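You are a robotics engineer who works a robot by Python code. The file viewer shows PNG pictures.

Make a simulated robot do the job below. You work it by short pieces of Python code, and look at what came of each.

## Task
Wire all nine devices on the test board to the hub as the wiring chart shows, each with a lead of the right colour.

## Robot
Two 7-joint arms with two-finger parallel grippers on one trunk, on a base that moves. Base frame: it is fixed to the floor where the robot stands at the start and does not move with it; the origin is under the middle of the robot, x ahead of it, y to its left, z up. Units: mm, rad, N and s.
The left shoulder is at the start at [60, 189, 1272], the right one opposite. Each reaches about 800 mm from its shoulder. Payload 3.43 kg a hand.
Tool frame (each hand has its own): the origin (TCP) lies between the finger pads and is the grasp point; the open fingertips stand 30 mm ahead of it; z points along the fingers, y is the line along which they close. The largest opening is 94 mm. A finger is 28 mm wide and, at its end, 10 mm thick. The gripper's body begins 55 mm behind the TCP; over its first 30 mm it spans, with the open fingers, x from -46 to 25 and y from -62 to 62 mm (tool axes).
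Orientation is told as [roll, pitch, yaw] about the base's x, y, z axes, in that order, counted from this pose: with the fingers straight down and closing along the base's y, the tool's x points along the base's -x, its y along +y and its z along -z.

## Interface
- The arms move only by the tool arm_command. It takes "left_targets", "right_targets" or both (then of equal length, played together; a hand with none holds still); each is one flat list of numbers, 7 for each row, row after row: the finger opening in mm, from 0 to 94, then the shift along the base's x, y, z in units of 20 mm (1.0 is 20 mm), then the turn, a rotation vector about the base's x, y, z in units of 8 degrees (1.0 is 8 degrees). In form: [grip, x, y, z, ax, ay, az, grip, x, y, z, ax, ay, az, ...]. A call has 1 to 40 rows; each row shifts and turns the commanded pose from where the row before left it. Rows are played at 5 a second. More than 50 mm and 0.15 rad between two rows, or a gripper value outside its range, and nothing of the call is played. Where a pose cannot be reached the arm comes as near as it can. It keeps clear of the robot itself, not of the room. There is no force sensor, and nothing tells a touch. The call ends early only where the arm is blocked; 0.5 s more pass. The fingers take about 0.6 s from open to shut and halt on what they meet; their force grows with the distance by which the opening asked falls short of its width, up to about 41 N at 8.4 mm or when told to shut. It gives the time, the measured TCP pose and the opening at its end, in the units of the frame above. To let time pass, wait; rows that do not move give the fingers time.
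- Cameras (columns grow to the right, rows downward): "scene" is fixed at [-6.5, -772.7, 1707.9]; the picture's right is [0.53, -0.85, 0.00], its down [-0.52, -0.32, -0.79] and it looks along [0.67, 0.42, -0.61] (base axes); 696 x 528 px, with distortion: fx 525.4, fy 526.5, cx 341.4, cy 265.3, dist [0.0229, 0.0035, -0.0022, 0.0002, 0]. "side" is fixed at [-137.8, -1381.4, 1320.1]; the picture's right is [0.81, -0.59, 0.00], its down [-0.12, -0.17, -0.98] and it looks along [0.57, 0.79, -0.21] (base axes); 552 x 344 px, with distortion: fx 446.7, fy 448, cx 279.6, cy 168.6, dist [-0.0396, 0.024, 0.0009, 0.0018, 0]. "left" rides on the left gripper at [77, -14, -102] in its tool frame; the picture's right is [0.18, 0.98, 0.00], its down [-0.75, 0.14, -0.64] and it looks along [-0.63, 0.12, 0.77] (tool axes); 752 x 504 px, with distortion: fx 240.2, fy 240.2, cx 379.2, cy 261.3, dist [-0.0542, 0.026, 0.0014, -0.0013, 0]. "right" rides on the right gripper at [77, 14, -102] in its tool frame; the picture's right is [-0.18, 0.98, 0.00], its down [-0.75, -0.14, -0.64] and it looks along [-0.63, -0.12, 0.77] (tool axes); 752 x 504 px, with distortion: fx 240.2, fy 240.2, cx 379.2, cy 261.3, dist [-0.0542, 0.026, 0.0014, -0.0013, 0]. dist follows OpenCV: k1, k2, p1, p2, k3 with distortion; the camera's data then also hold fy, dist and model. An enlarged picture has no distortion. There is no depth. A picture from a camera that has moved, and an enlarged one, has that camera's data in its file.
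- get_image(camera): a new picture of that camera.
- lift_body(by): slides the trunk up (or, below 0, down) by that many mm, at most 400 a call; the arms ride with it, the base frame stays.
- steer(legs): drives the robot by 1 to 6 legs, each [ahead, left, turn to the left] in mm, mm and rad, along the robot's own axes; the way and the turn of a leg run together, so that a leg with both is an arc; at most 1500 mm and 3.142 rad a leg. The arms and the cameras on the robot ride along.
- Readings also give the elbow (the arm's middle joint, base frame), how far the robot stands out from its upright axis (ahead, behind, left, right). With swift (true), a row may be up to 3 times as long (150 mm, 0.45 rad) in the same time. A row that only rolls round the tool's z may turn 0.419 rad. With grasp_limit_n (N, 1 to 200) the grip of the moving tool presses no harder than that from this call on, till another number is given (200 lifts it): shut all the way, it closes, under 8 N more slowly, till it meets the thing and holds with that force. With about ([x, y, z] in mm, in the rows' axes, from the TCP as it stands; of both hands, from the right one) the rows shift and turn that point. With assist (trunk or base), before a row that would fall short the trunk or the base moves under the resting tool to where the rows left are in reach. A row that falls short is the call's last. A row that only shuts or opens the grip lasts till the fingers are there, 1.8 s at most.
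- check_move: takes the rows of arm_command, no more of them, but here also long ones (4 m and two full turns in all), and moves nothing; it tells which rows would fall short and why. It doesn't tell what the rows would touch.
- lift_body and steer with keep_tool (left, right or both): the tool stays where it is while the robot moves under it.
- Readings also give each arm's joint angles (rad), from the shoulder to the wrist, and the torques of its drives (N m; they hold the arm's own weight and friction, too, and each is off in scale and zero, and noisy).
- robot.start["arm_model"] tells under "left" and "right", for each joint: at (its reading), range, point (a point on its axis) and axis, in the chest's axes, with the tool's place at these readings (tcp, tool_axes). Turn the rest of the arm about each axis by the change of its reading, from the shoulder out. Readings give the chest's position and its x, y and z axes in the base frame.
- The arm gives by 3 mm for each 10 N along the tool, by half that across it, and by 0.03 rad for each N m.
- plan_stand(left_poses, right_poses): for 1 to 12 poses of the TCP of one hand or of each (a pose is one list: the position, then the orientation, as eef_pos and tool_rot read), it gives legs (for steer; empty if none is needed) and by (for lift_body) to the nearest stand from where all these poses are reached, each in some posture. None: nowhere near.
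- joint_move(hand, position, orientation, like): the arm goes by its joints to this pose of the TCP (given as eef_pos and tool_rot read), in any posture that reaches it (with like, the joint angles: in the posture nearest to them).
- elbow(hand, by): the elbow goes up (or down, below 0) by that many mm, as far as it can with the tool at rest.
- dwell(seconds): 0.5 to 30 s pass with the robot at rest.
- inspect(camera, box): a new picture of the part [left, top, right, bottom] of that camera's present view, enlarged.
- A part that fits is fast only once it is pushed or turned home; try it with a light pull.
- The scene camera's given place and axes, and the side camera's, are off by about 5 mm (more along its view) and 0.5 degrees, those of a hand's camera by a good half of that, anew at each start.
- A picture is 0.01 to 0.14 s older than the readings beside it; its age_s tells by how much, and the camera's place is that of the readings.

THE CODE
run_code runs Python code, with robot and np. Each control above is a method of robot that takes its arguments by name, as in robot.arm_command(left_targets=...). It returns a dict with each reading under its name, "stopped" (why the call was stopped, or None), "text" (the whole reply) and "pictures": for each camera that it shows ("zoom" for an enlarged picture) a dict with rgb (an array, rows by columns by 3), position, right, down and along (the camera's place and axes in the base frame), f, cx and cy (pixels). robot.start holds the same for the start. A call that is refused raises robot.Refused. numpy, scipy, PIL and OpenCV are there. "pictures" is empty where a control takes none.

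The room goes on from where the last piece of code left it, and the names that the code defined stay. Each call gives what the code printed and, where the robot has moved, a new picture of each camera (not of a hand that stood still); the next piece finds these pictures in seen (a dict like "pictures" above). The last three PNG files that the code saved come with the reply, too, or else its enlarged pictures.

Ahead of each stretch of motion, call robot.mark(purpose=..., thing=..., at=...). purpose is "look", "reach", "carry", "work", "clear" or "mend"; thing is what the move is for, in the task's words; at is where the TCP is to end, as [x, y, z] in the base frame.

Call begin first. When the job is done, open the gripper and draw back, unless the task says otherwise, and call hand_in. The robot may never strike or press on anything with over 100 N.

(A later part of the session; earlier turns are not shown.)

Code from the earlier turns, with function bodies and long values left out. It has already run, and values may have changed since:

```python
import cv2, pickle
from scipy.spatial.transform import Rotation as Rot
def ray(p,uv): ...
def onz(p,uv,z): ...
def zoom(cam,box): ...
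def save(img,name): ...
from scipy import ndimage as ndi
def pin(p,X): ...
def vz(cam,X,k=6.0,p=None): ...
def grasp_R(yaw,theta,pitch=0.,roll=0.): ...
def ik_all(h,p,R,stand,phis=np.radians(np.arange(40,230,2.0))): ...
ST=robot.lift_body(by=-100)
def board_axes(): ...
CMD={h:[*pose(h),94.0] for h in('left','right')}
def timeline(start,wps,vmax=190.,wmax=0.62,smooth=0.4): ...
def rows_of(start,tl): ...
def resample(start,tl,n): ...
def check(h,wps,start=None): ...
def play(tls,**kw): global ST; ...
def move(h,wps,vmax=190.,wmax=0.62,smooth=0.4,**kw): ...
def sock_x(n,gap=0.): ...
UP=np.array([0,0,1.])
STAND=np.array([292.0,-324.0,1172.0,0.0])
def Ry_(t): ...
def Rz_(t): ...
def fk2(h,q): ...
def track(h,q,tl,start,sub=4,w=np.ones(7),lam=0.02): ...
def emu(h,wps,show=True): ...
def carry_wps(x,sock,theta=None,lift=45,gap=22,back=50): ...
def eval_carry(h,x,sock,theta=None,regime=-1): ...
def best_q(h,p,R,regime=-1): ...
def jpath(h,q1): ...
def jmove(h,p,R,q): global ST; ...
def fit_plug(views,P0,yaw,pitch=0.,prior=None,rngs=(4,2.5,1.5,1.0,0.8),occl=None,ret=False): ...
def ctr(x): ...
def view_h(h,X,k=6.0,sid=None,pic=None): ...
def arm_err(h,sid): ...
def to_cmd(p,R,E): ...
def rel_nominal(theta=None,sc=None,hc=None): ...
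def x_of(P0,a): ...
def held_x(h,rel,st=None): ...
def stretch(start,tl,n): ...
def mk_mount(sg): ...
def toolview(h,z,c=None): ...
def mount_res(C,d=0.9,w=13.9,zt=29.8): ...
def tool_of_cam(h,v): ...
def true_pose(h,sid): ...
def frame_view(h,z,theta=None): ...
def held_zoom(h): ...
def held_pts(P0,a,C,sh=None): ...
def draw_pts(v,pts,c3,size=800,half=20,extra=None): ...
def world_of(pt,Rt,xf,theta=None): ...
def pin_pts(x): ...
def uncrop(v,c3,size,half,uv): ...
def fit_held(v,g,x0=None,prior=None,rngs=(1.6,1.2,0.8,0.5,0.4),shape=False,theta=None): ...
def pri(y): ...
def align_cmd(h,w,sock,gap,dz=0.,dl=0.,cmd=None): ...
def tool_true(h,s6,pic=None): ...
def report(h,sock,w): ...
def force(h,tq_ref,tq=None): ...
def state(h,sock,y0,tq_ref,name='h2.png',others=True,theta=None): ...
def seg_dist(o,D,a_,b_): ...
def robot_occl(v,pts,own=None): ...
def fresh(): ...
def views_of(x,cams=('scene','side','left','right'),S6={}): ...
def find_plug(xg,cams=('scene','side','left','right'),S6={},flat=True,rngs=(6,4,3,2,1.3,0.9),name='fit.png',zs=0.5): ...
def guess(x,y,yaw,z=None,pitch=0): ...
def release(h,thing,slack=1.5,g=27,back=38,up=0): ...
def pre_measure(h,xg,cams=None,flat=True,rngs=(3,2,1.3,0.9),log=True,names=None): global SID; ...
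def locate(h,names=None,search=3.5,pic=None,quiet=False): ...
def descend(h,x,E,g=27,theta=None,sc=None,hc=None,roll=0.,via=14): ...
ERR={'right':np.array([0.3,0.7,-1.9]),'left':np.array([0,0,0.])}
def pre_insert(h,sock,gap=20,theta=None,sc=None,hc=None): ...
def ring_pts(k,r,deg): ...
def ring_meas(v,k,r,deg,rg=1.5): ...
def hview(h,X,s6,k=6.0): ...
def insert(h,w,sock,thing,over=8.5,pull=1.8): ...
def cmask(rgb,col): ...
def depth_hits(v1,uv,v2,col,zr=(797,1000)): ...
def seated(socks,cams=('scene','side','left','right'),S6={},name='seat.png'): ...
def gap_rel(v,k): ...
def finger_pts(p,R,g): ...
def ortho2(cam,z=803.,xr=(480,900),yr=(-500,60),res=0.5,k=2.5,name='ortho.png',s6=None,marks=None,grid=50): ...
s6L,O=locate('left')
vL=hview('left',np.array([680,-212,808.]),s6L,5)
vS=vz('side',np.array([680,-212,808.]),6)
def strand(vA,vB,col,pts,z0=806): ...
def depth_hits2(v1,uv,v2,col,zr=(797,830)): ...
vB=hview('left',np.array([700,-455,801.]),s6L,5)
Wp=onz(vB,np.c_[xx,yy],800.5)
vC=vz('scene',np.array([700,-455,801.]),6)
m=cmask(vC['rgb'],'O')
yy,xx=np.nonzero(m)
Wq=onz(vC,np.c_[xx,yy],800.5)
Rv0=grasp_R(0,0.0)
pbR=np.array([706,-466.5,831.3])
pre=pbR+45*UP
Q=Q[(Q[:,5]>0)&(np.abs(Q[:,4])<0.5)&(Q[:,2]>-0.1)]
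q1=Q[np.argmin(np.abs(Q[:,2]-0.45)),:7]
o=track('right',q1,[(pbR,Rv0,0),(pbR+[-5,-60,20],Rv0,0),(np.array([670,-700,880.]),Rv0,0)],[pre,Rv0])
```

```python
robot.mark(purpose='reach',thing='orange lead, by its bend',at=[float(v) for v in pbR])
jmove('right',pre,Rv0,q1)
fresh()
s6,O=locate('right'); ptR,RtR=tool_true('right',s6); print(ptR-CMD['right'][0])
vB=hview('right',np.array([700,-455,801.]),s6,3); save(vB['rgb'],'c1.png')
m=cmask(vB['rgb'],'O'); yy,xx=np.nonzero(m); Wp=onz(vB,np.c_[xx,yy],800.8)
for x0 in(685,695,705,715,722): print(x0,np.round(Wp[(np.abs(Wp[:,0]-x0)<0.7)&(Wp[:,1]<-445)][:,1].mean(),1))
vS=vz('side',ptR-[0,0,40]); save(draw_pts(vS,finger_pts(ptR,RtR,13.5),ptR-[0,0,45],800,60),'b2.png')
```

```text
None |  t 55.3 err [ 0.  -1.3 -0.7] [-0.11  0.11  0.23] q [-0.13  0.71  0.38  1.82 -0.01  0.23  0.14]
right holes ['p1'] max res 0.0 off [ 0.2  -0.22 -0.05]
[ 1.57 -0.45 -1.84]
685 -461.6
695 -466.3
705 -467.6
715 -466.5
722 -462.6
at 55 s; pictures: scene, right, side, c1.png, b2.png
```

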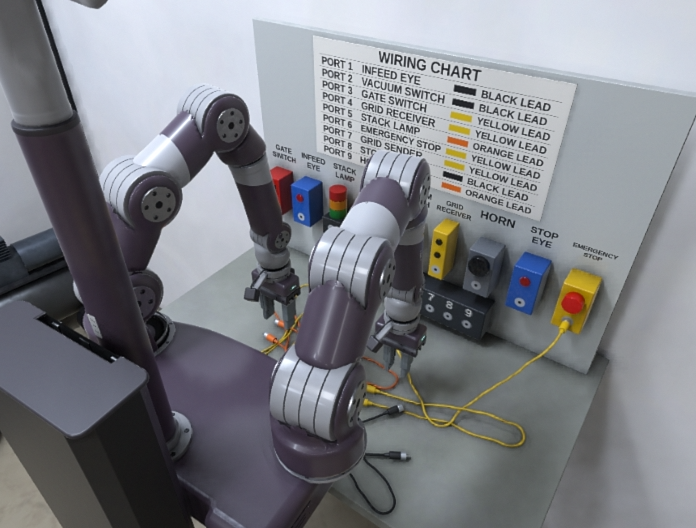

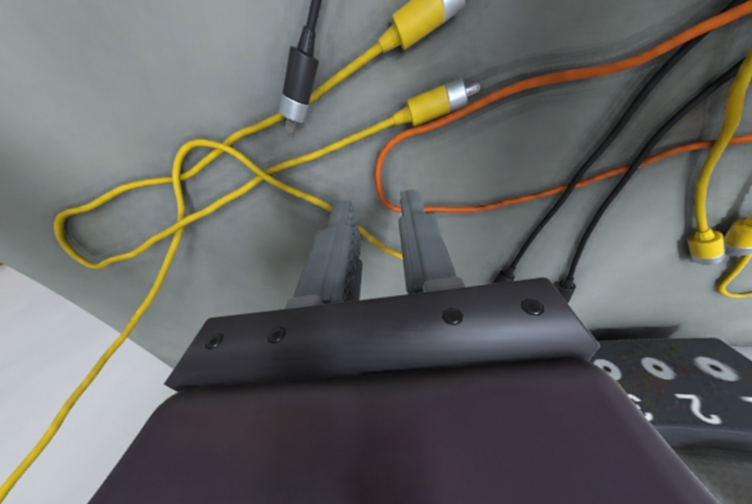

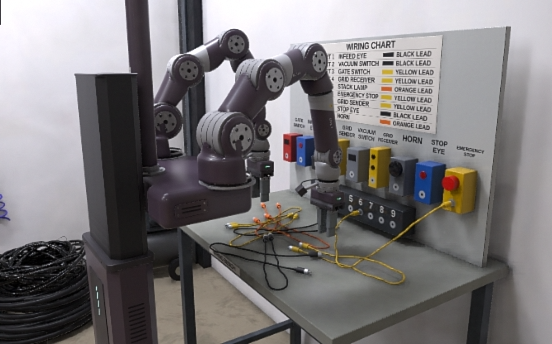

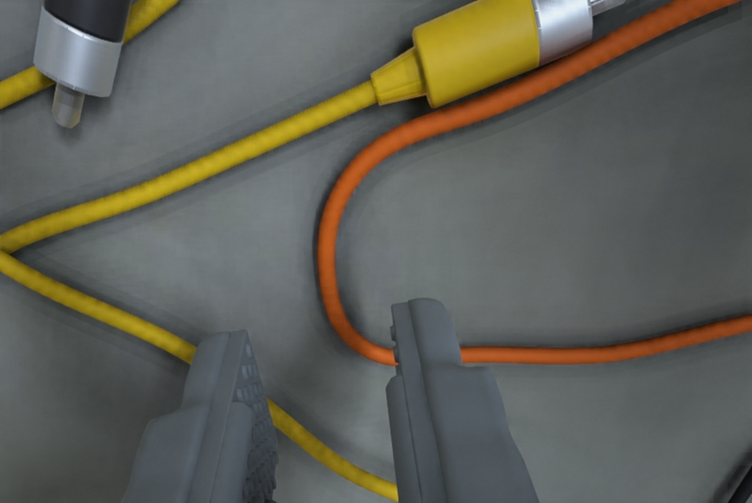

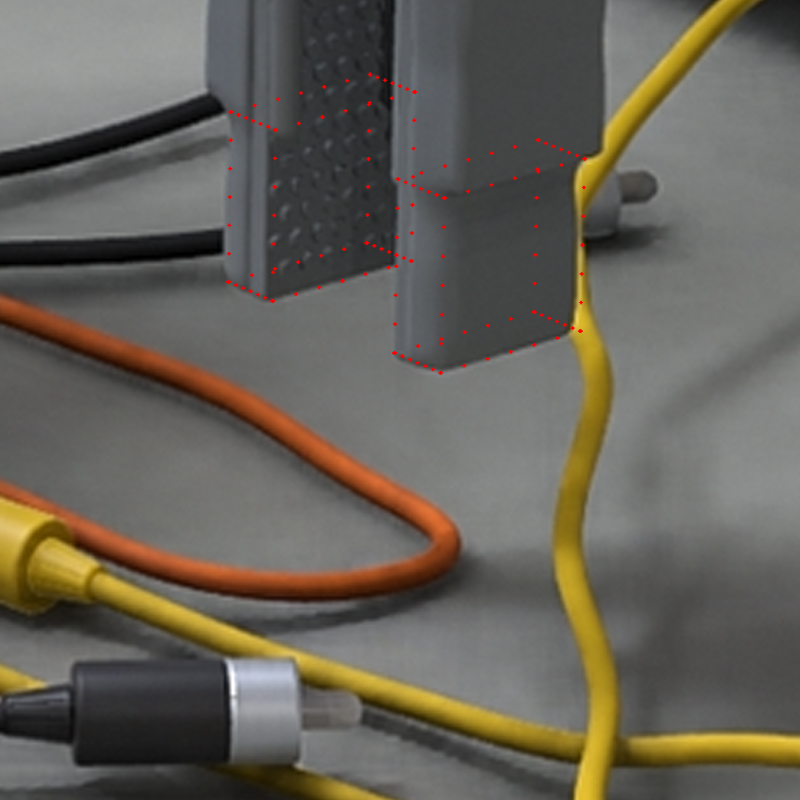

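```python
pR_=np.array([704,-465.9,831.0]); pL_=np.array([686.5,-212.0,835.0])-ERR['left']
RvL=grasp_R(np.radians(2),0.0)
tlL=timeline(CMD['left'],[dict(p=pL_+28*UP,R=RvL,g=12,v=110),dict(p=pL_,v=55)],smooth=0.3)
tlR=timeline(CMD['right'],[dict(p=pR_+14*UP,g=22,v=45),dict(p=pR_,v=35)],smooth=0.3)
n=max(len(tlL),len(tlR)); tlL=resample(0,tlL,n)+[(pL_,RvL,0.)]; tlR=resample(0,tlR,n)+[(pR_,Rv0,0.)]
robot.mark(purpose='reach',thing='orange lead by its bend, and the strand over it',at=[float(v) for v in pR_])
play({'left':tlL,'right':tlR})
```

```text
l t=62.7 rows=9 at [ 685.8 -212.8  835.9] err [-1.9  2.5  1.6] rot [-0.06  0.06 -0.34] grip 3.7 q [-0.23  0.79  0.44  1.8   0.    0.12  0.26]
r t=62.7 rows=9 at [ 705.8 -464.7  831.5] err [1.8 1.2 0.5] rot [-0.    0.23  0.23] grip 3.2 q [-0.14  0.83  0.41  1.74 -0.01  0.16  0.15]
at 63 s; pictures: scene, right, left, side
```

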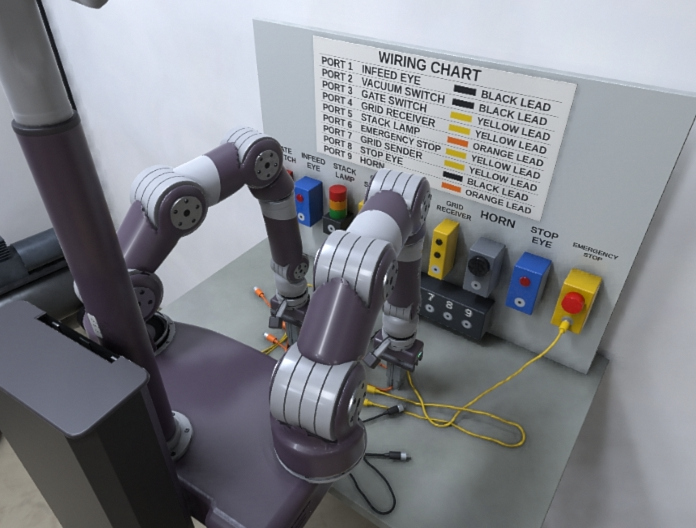

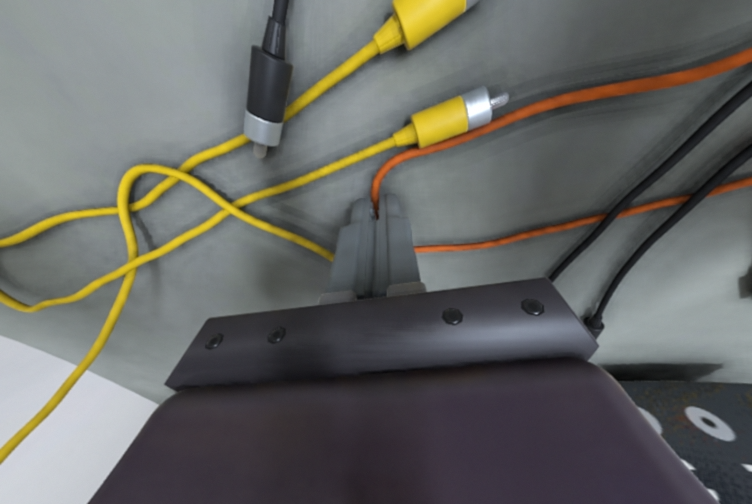

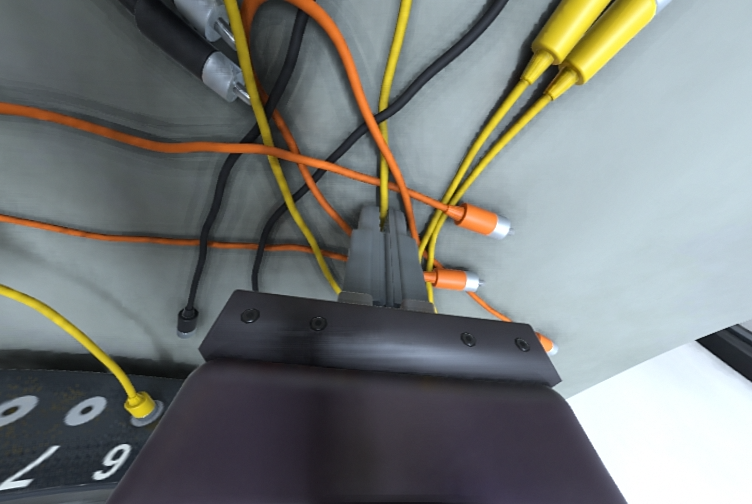

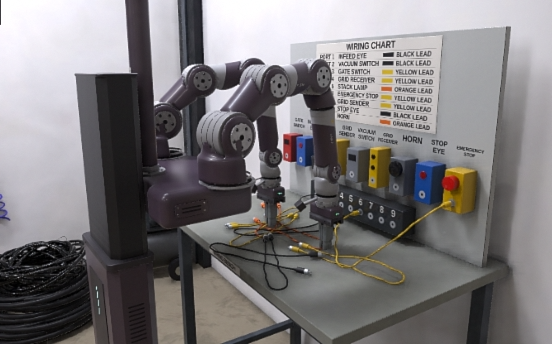

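```python
Rp=Rot.from_euler('y',np.radians(12)).as_matrix()@RvL
tip=pL_+27*RvL[:,2]; pL2=tip+[0,5,35]-27*Rp[:,2]
tlL=timeline(CMD['left'],[dict(p=pL2,R=Rp,g=0,v=60)],smooth=0.3)
tlR=timeline(CMD['right'],[dict(p=pR_+[0,0,32],g=0,v=45),dict(p=pR_+[-3,-70,36],v=60)],smooth=0.3)
robot.mark(purpose='work',thing='orange lead, drawn out of the heap',at=[690.,-690.,875.])
play({'left':tlL,'right':tlR})
save(zoom('left',[230,90,560,330])['rgb'],'c1.png'); save(cv2.resize(zoom('side',[225,185,325,247])['rgb'],None,fx=1.6,fy=1.6,interpolation=cv2.INTER_CUBIC),'c3.png')
```

```text
l t=66.4 rows=11 at [ 692.5 -207.7  871. ] err [-0.8  2.6  2.3] rot [-0.36  0.03 -0.25] grip 3.7 q [-0.18  0.81  0.33  1.71  0.09  0.5   0.13]
r t=66.4 rows=11 at [ 702.2 -537.1  866.7] err [ 1.2 -1.2 -0.3] rot [-0.    0.23  0.23] grip 3.2 q [ 0.07  0.72  0.41  1.82 -0.01  0.2  -0.06]
at 67 s; pictures: scene, right, left, side, c1.png, c3.png
```

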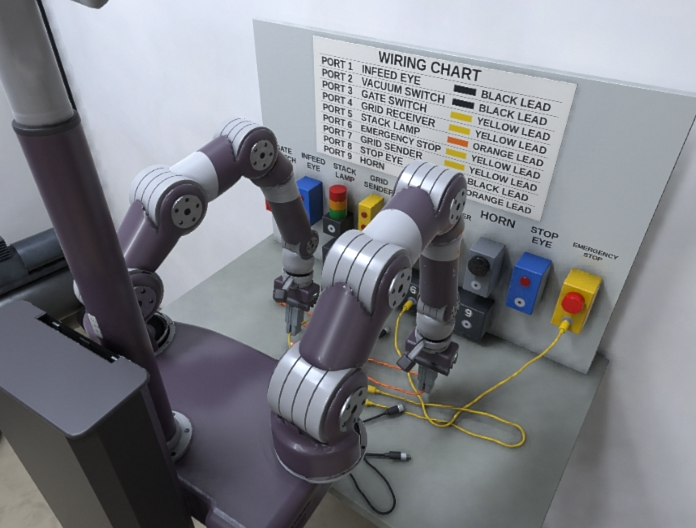

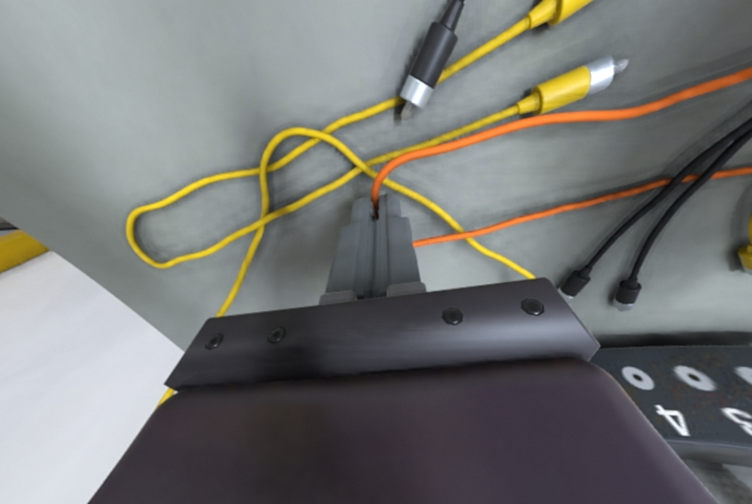

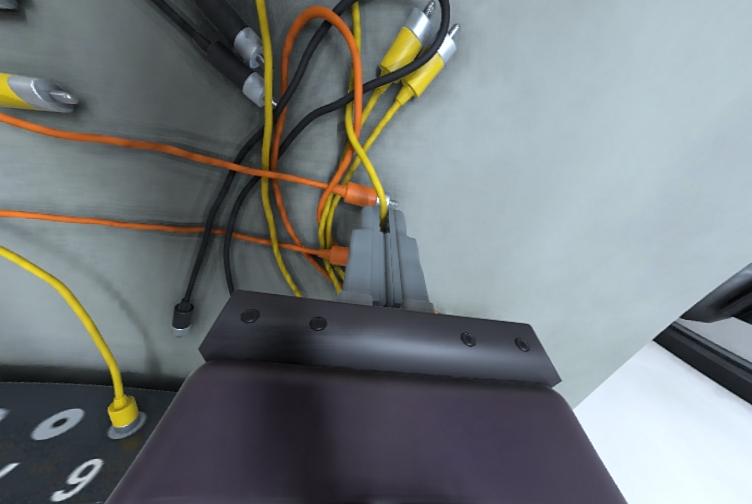

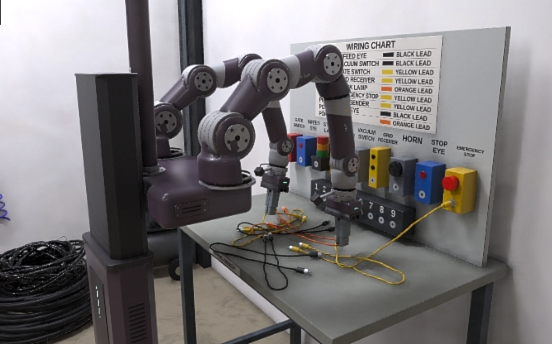

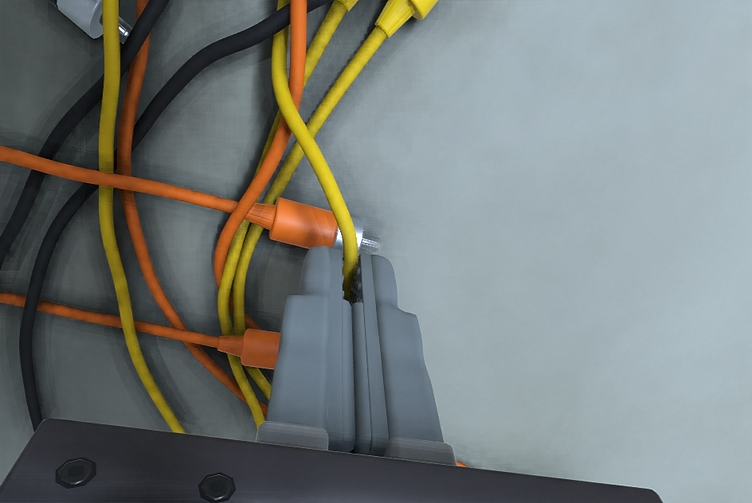

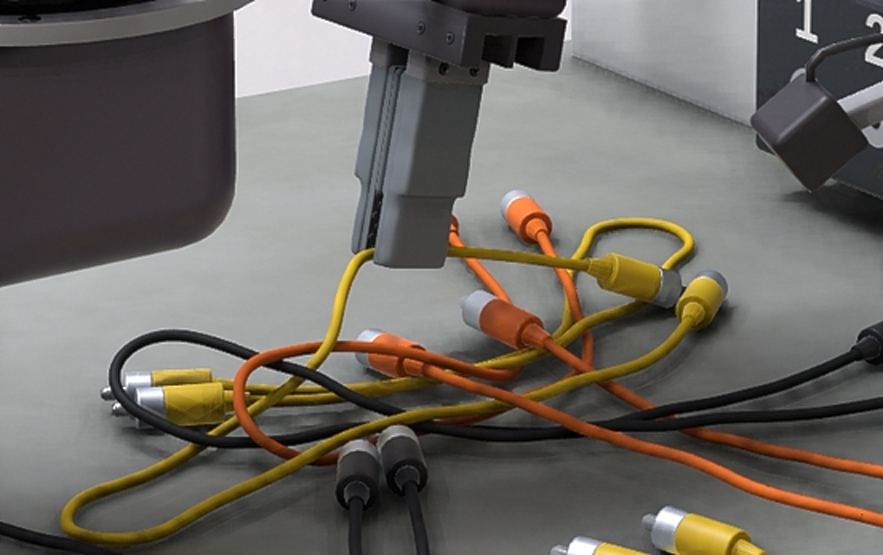

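```python
pL3=CMD['left'][0]+np.array([-18,65,35.])
robot.mark(purpose='work',thing='strands lifted off the orange lead',at=[float(v) for v in pL3])
move('left',[dict(p=CMD['left'][0]+[-10,15,30],g=0,v=70),dict(p=pL3,v=70)],smooth=0.3)
save(zoom('left',[150,30,480,270])['rgb'],'c1.png'); save(cv2.resize(zoom('side',[220,180,325,246])['rgb'],None,fx=1.8,fy=1.8,interpolation=cv2.INTER_CUBIC),'c3.png')
```

```text
l t=68.6 rows=8 at [ 674.4 -142.7  904.8] err [-0.9  2.6  1.1] rot [-0.14  0.09 -0.12] grip 3.7 q [-0.02  0.66  0.35  1.84  0.01  0.5   0.04]
at 70 s; pictures: scene, left, side, c1.png, c3.png
```

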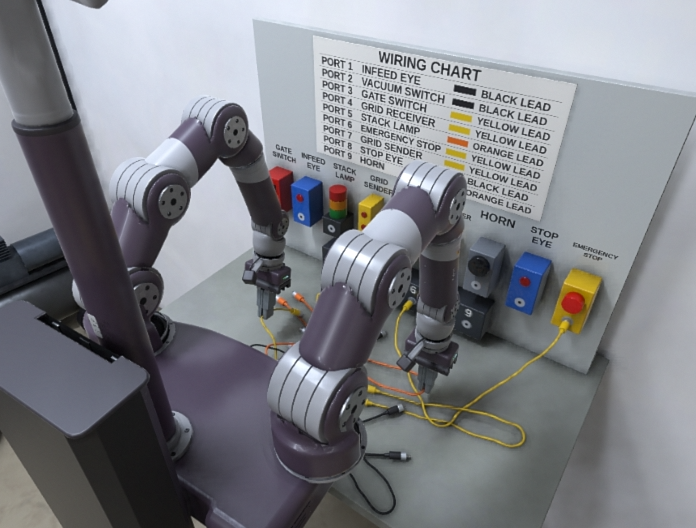

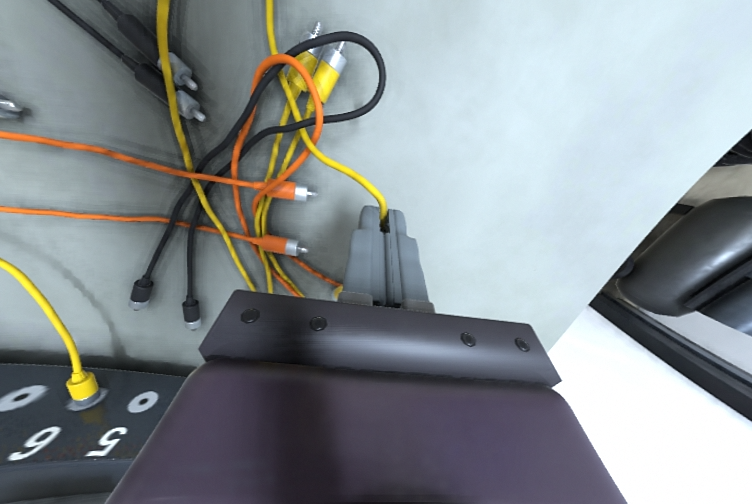

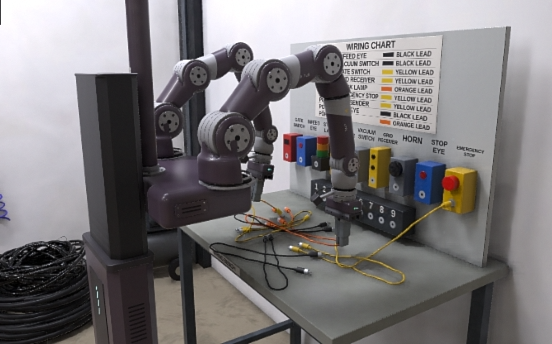

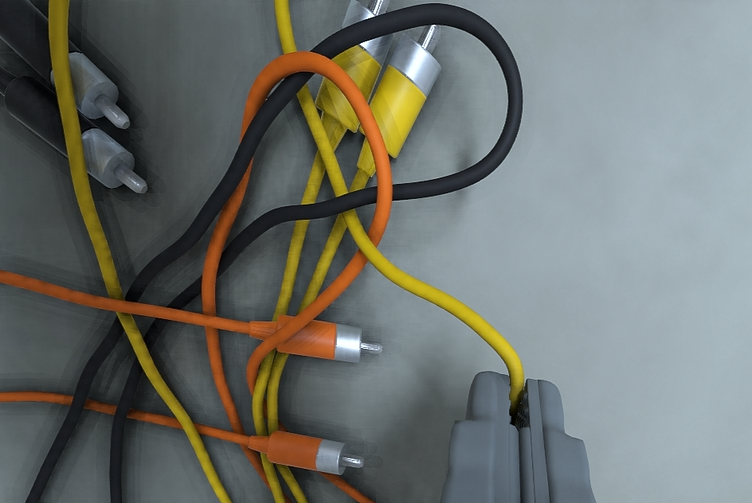

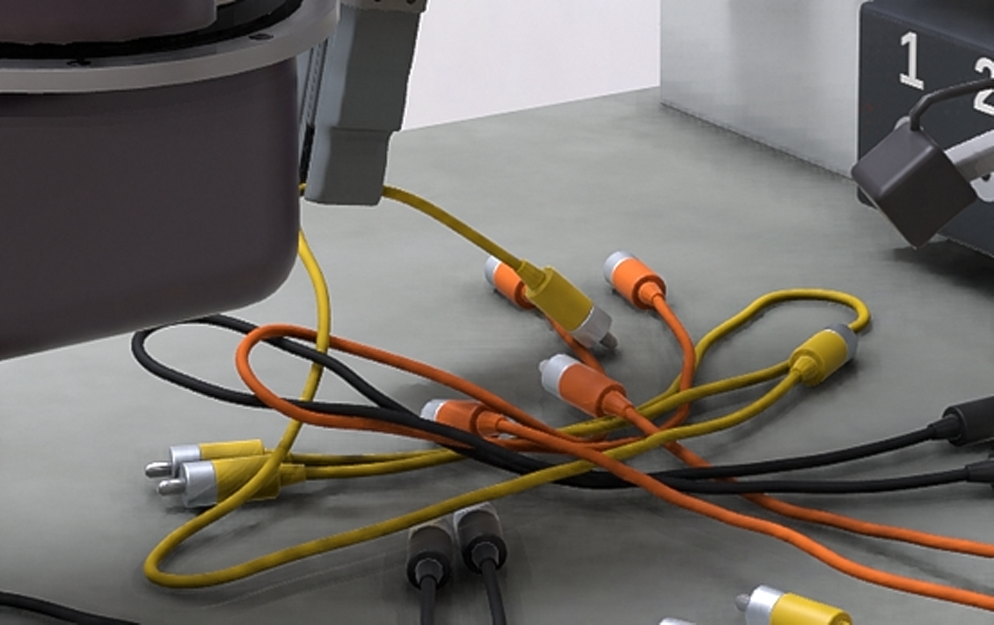

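```python
tlL=timeline(CMD['left'],[dict(p=CMD['left'][0]+[-5,20,15],g=0,v=50)],smooth=0.3)
tlR=timeline(CMD['right'],[dict(t=0.3,g=0),dict(p=CMD['right'][0]+[-5,-50,4],v=60)],smooth=0.3)
robot.mark(purpose='work',thing='orange lead, drawn out of the heap',at=[690.,-690.,875.])
play({'left':tlL,'right':tlR})
save(zoom('left',[110,30,440,270])['rgb'],'c1.png'); save(cv2.resize(zoom('side',[220,180,325,246])['rgb'],None,fx=1.8,fy=1.8,interpolation=cv2.INTER_CUBIC),'c3.png')
```

```text
l t=72.7 rows=8 at [ 669.6 -123.9  920.5] err [-0.7  1.4  1.8] rot [-0.03  0.21 -0.15] grip 3.7 q [ 0.03  0.61  0.34  1.87 -0.02  0.52  0.01]
r t=72.7 rows=8 at [ 696.7 -586.9  871. ] err [ 0.7 -1.   0. ] rot [-0.    0.23  0.23] grip 3.2 q [ 0.21  0.71  0.4   1.82 -0.01  0.21 -0.2 ]
at 74 s; pictures: scene, right, left, side, c1.png, c3.png
```

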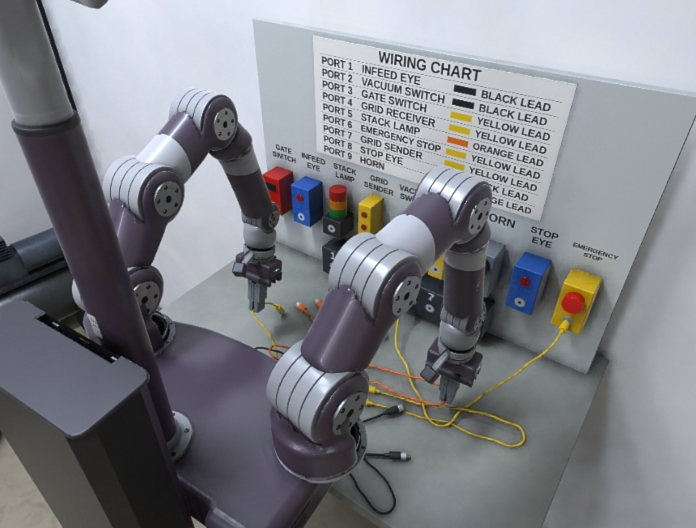

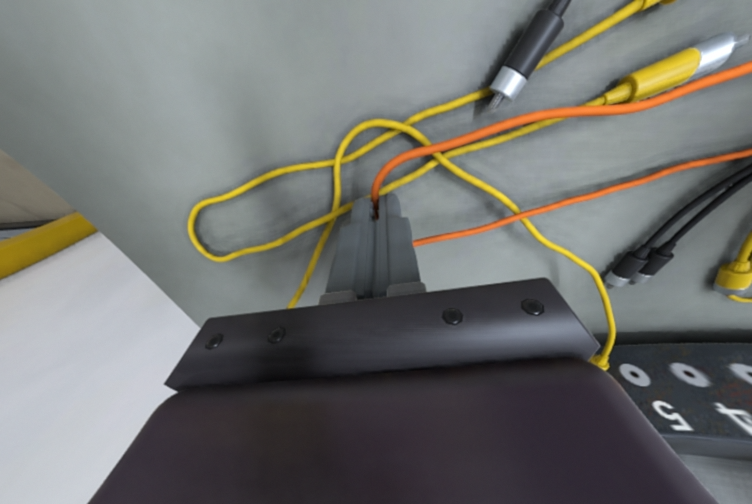

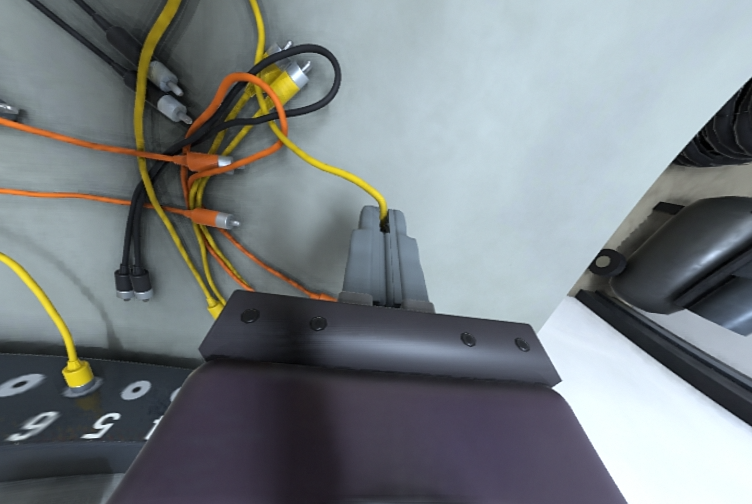

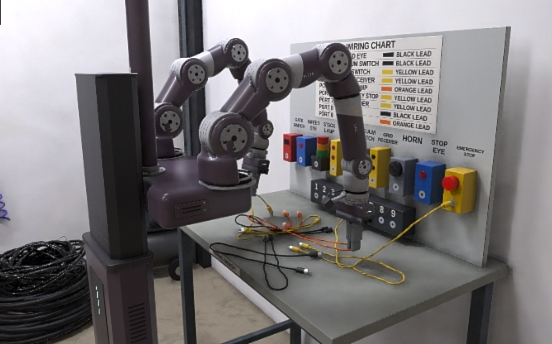

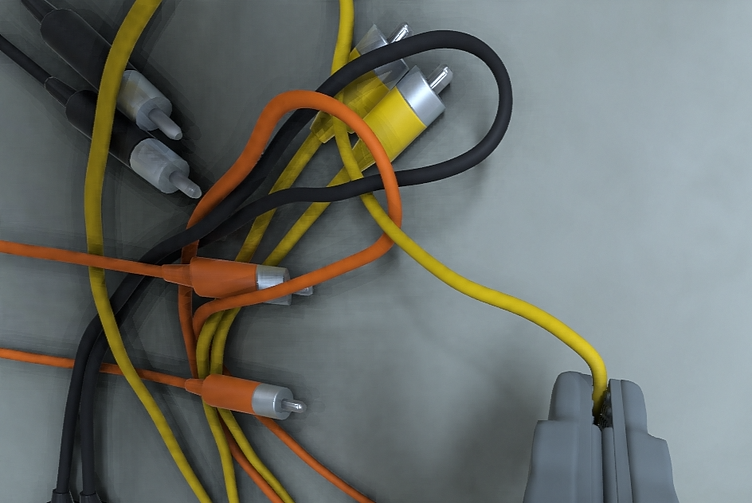

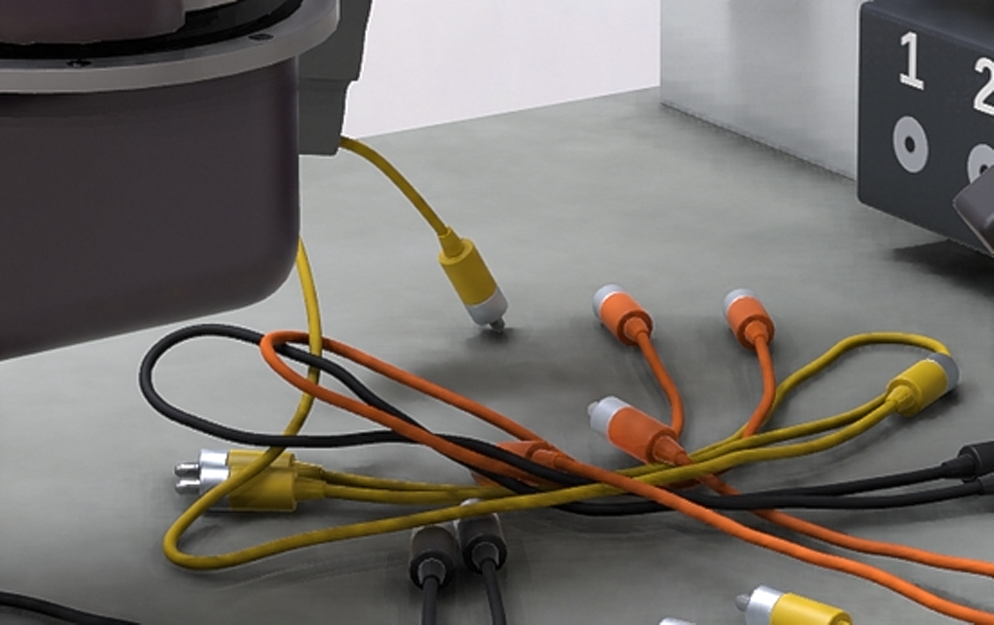

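```python
fresh(); s6L,O=locate('left'); ptL,RtL=tool_true('left',s6L); print(ptL-CMD['left'][0])
ortho2('left',z=808,s6=s6L,xr=(520,920),yr=(-480,40),res=0.45)
vL=hview('left',np.array([750,-330,808.]),s6L,3); vS=vz('side',np.array([750,-330,808.]),5)
save(vL['rgb'],'c1.png'); save(cv2.resize(vS['rgb'],None,fx=1.8,fy=1.8,interpolation=cv2.INTER_CUBIC),'c3.png')
```

```text
left holes ['p7'] max res 0.1 off [-0.01  0.52 -1.03]
[-1.14  1.45  0.82]
at 74 s; pictures: ortho.png, c1.png, c3.png
```

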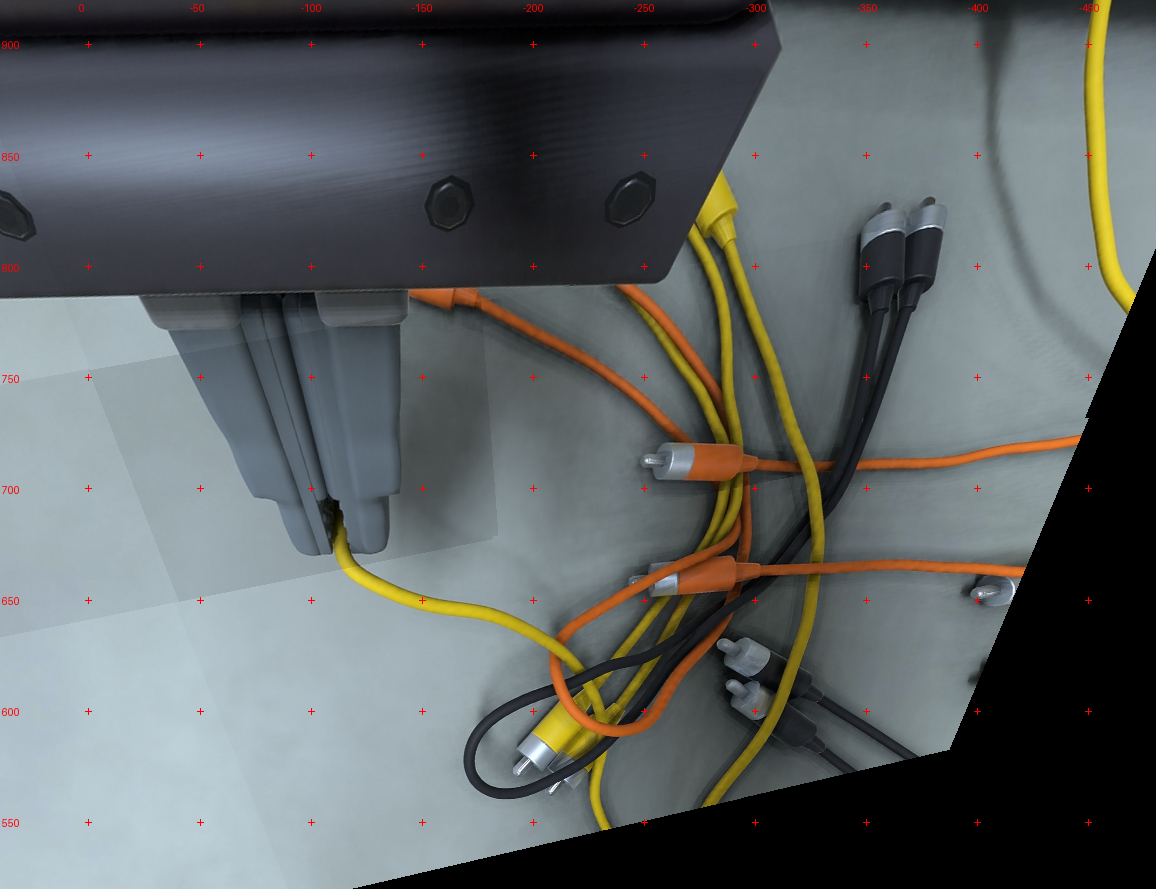

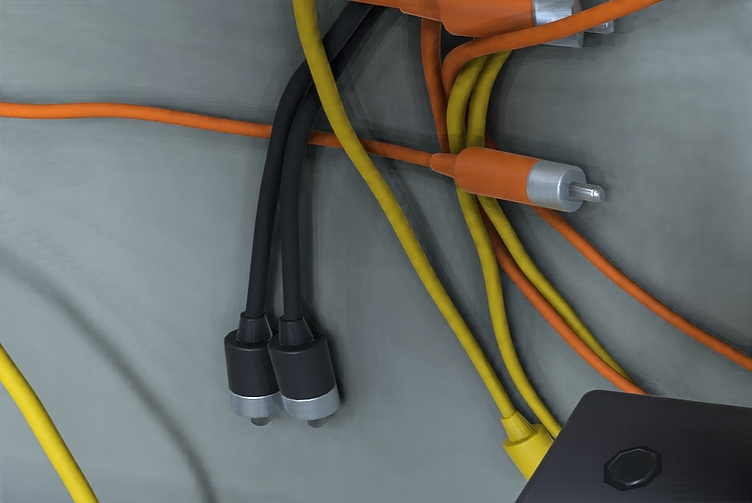

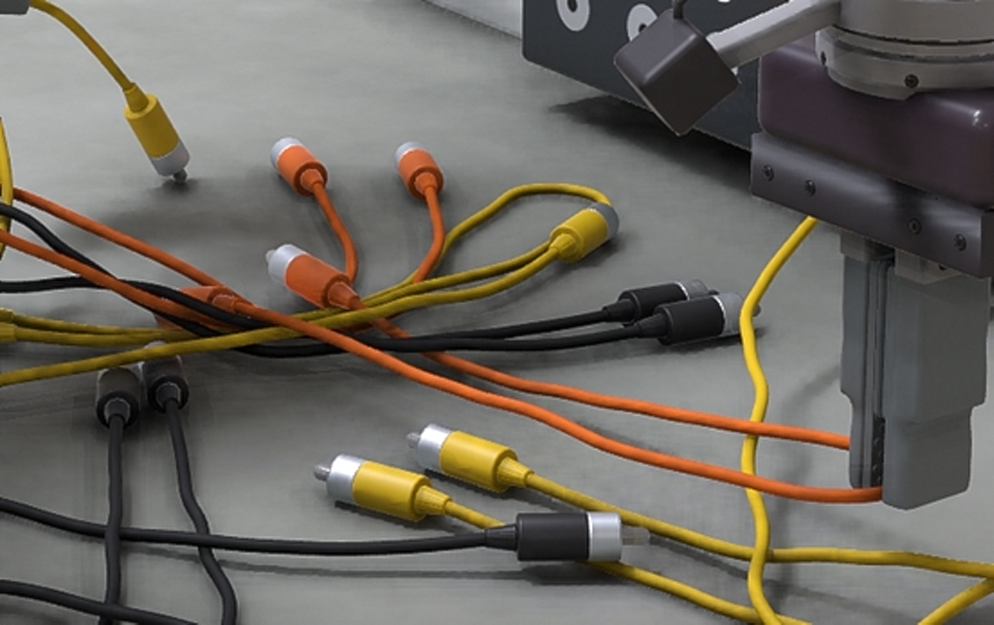

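```python
ERR['left']=np.array([-1.2,2.3,0.7])
pd=np.array([630,-92,836.])-ERR['left']; Rd=grasp_R(np.radians(8),0.0)
robot.mark(purpose='carry',thing='yellow strand, laid beside the heap',at=[float(v) for v in pd])
tl=timeline(CMD['left'],[dict(p=pd+[8,0,30],R=Rd,g=0,v=100),dict(p=pd,v=70)],smooth=0.3)+[(pd,Rd,20.)]
play({'left':tl})
pw=np.array([738,-335,885.])-ERR['left']; Rw=grasp_R(np.radians(0),0.0)
robot.mark(purpose='reach',thing='three strands over the orange lead',at=[738.,-335.,831.])
move('left',[dict(p=pd+75*UP,g=20,v=140),dict(p=pw+[-20,40,25],g=66),dict(p=pw,R=Rw,g=66,v=120)])
```

```text
l t=76.3 rows=9 at [630.2 -92.  838. ] err [-1.   2.3  2.7] rot [-0.1  -0.13 -0.21] grip 19.7 q [ 0.16  0.73  0.49  2.01 -0.03 -0.09  0.01]
l t=79.6 rows=13 at [ 738.2 -334.7  886.3] err [-1.   2.6  2. ] rot [ 0.06 -0.17 -0.06] grip 65.7 q [-0.48  0.85  0.26  1.56 -0.    0.47  0.48]
at 80 s; pictures: scene, left, side
```

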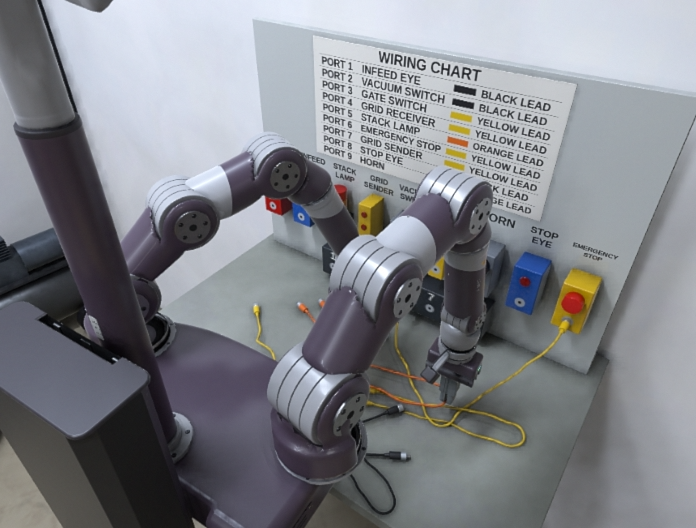

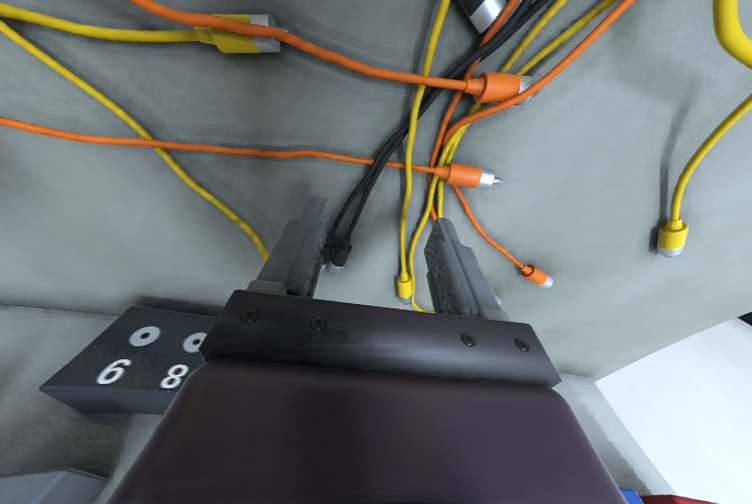

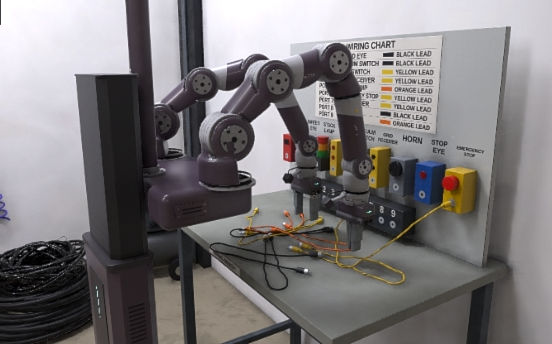

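```python
ptL=CMD['left'][0]+ERR['left']; s6L,O=locate('left'); print(tool_true('left',s6L)[0]-ptL)
s6L=np.r_[ptL-tool_true('left',np.zeros(6))[0],0,0,0]
def foot(c,g,yaw=0):
    R_=Rz_(yaw); return [np.array(c)+R_@np.array([sx,sg*(g/2+t),0]) for sg in(1,-1) for t in(0,10) for sx in np.linspace(-14,14,8)]
ortho2('left',z=807,s6=s6L,xr=(640,850),yr=(-440,-220),res=0.25,marks=foot([738,-335,0],66),grid=25)
vL=hview('left',np.array([740,-330,808.]),s6L,4); vS=vz('side',np.array([740,-330,808.]),6)
strand(vL,vS,'Y',[(725,-320),(738,-314),(752,-308),(738,-287)],z0=807)
```

```text
left holes ['p9'] max res 0.1 off [-0.45 -0.16 -0.62]
[0.13 1.51 0.66]
(725, -320) [[723.6, -316.4, 810.5], [721.0, -317.7, 817.6], [719.1, -318.7, 822.6]]
(738, -314) [[737.6, -312.9, 808.0], [733.9, -314.6, 816.2], [729.6, -316.7, 826.0]]
(752, -308) [[752.4, -311.1, 806.2], [748.2, -312.8, 814.2]]
(738, -287) [[740.1, -283.9, 802.3]]
at 81 s; pictures: ortho.png
```

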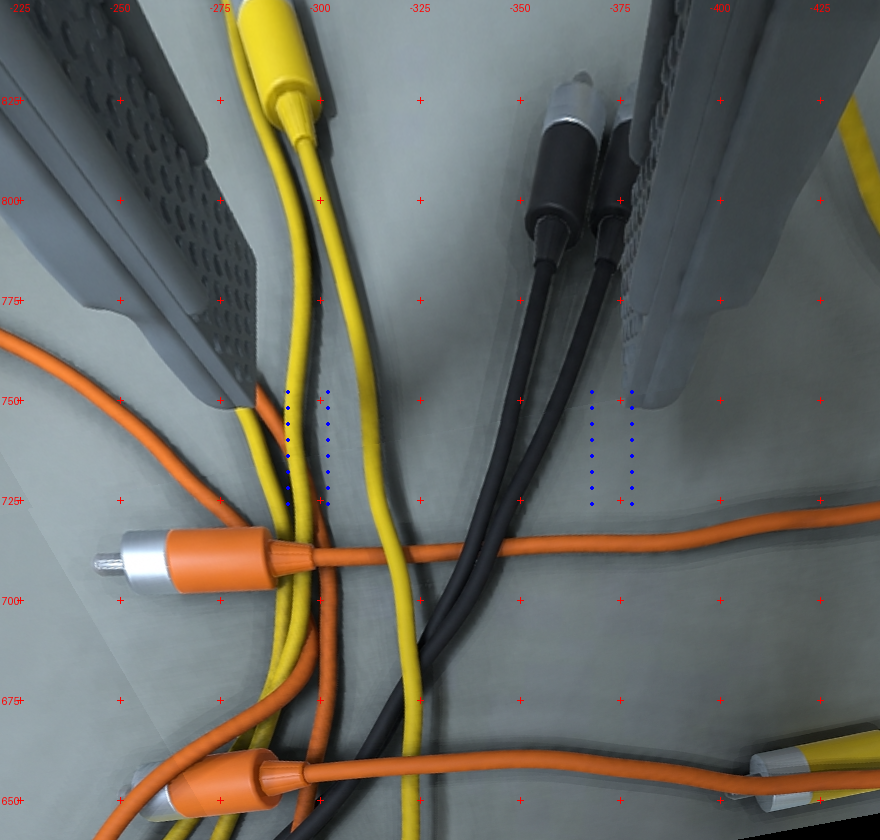

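```python
pL_=np.array([742,-338.2,829.9])-ERR['left']
tl=timeline(CMD['left'],[dict(p=pL_+22*UP,g=62,v=90),dict(p=pL_,v=50)],smooth=0.25)+[(pL_,Rw,40.),(pL_,Rw,20.),(pL_,Rw,0.)]
ok=play({'left':tl})
if ok and ST['left_grip_width']>2:
    robot.mark(purpose='work',thing='three strands lifted off the orange lead',at=[730.,-290.,905.])
    move('left',[dict(p=pL_+[-3,0,45],g=0,v=80),dict(p=pL_+[-12,45,75],v=80)],smooth=0.3)
save(zoom('left',[150,20,560,330])['rgb'],'c1.png'); save(cv2.resize(zoom('side',[235,180,355,255])['rgb'],None,fx=1.8,fy=1.8,interpolation=cv2.INTER_CUBIC),'c3.png')
```

```text
l t=88.3 rows=9 at [ 741.8 -340.3  832.2] err [-1.4  0.2  3. ] rot [-0.29 -0.06  0.11] grip 9.0 q [-0.48  1.    0.27  1.45  0.01  0.41  0.47]
l t=90.4 rows=8 at [ 728.2 -294.3  907.1] err [-3.   1.2  2.9] rot [-0.34  0.06  0.06] grip 8.9 q [-0.4   0.73  0.3   1.68  0.01  0.43  0.39]
at 92 s; pictures: scene, left, side, c1.png, c3.png
```

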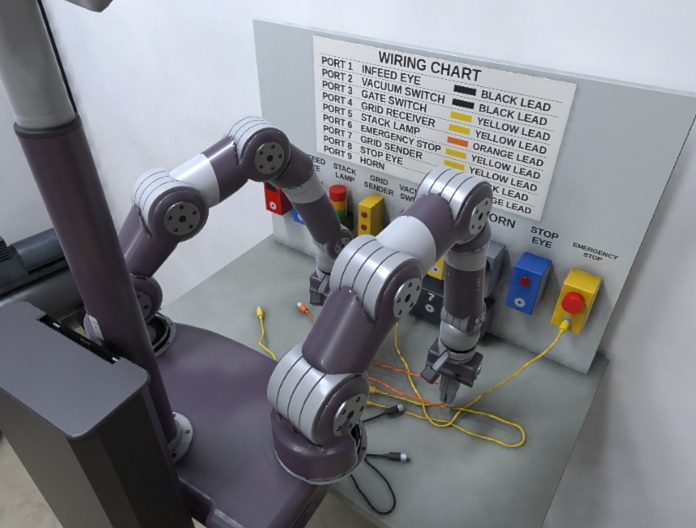

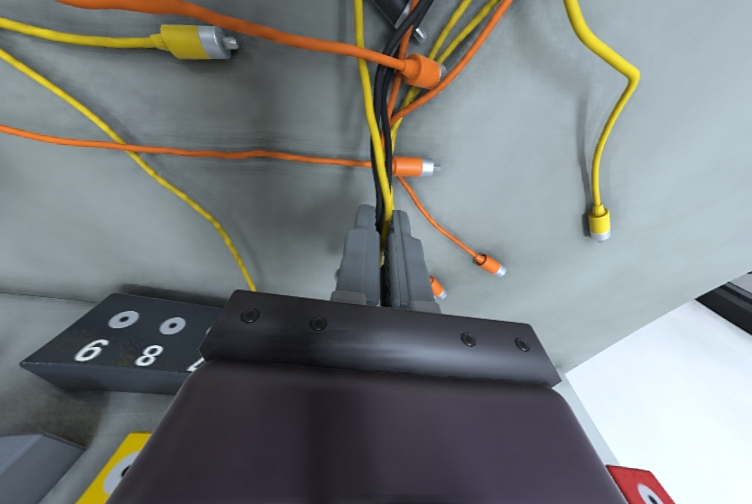

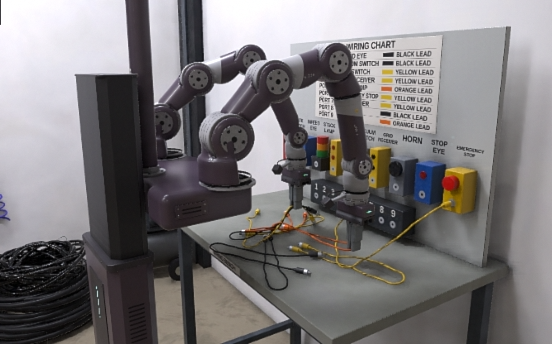

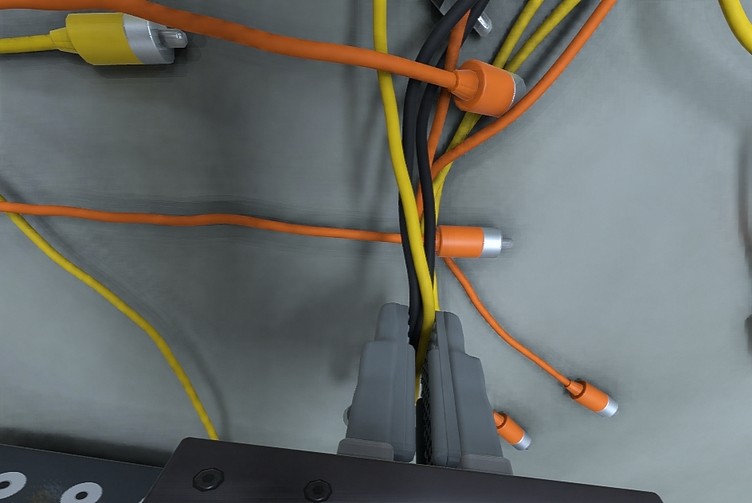

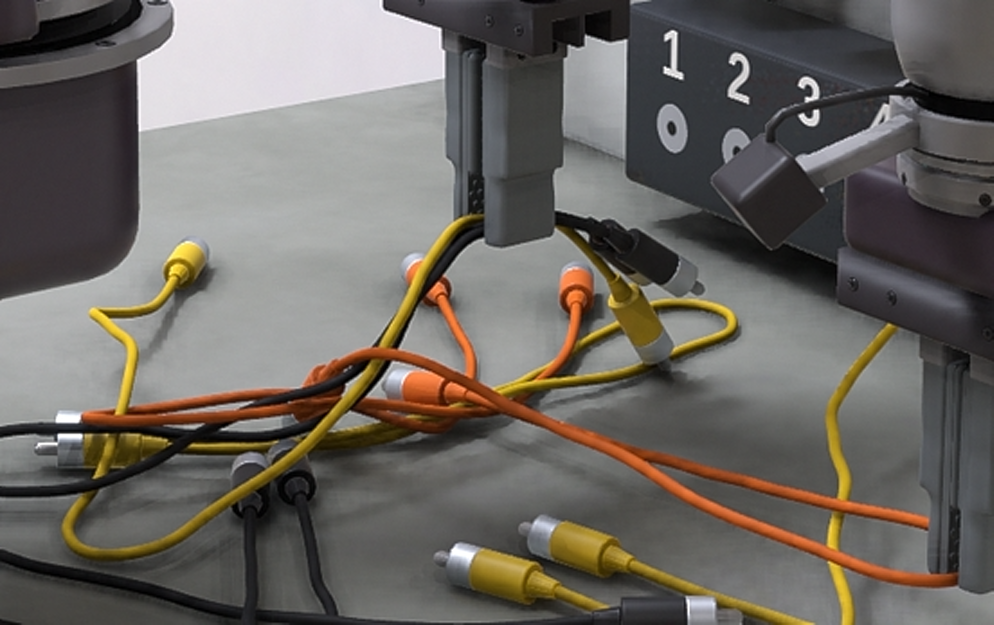

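```python
def lean(yaw,pitch,roll=0.): return Rot.from_euler('x',np.radians(roll)).as_matrix()@Ry_(-np.radians(pitch))@grasp_R(np.radians(yaw),0.0)
W=[dict(p=np.array([700,-560,990.]),R=lean(0,5,-10)),dict(p=np.array([700,-490,1110.]),R=lean(-10,18,-15)),dict(p=np.array([705,-470,1235.]),R=lean(-25,35,-15)),
   dict(p=np.array([795,-555,1230.]),R=lean(-57,38,-10)),dict(p=np.array([770,-585,1130.]),R=lean(-57,28,-5)),dict(p=np.array([560,-725,860.]),R=lean(-57,0,0))]
print(check('right',W)); emu('right',W)
```

```text
every row is in reach
    [ 0.04  0.34  0.37  1.98 -0.46  0.39  0.38  0.1   0.  ] phi 154
    [-0.25  0.    0.32  2.06 -0.6   0.59  0.86  0.    0.  ] phi 137
    [-0.35 -0.24  0.22  2.05 -0.67  0.69  1.13  0.    0.  ] phi 116
    [ 0.05 -0.01  0.2   1.86 -0.26  0.44  1.08  0.    0.  ] phi 117
    [0.18 0.09 0.29 1.93 0.02 0.34 0.78 0.1  0.  ] phi 132
    [0.8  0.61 0.56 1.92 0.   0.05 0.2  0.   0.  ] phi 177
at 95 s; pictures: scene, side
```

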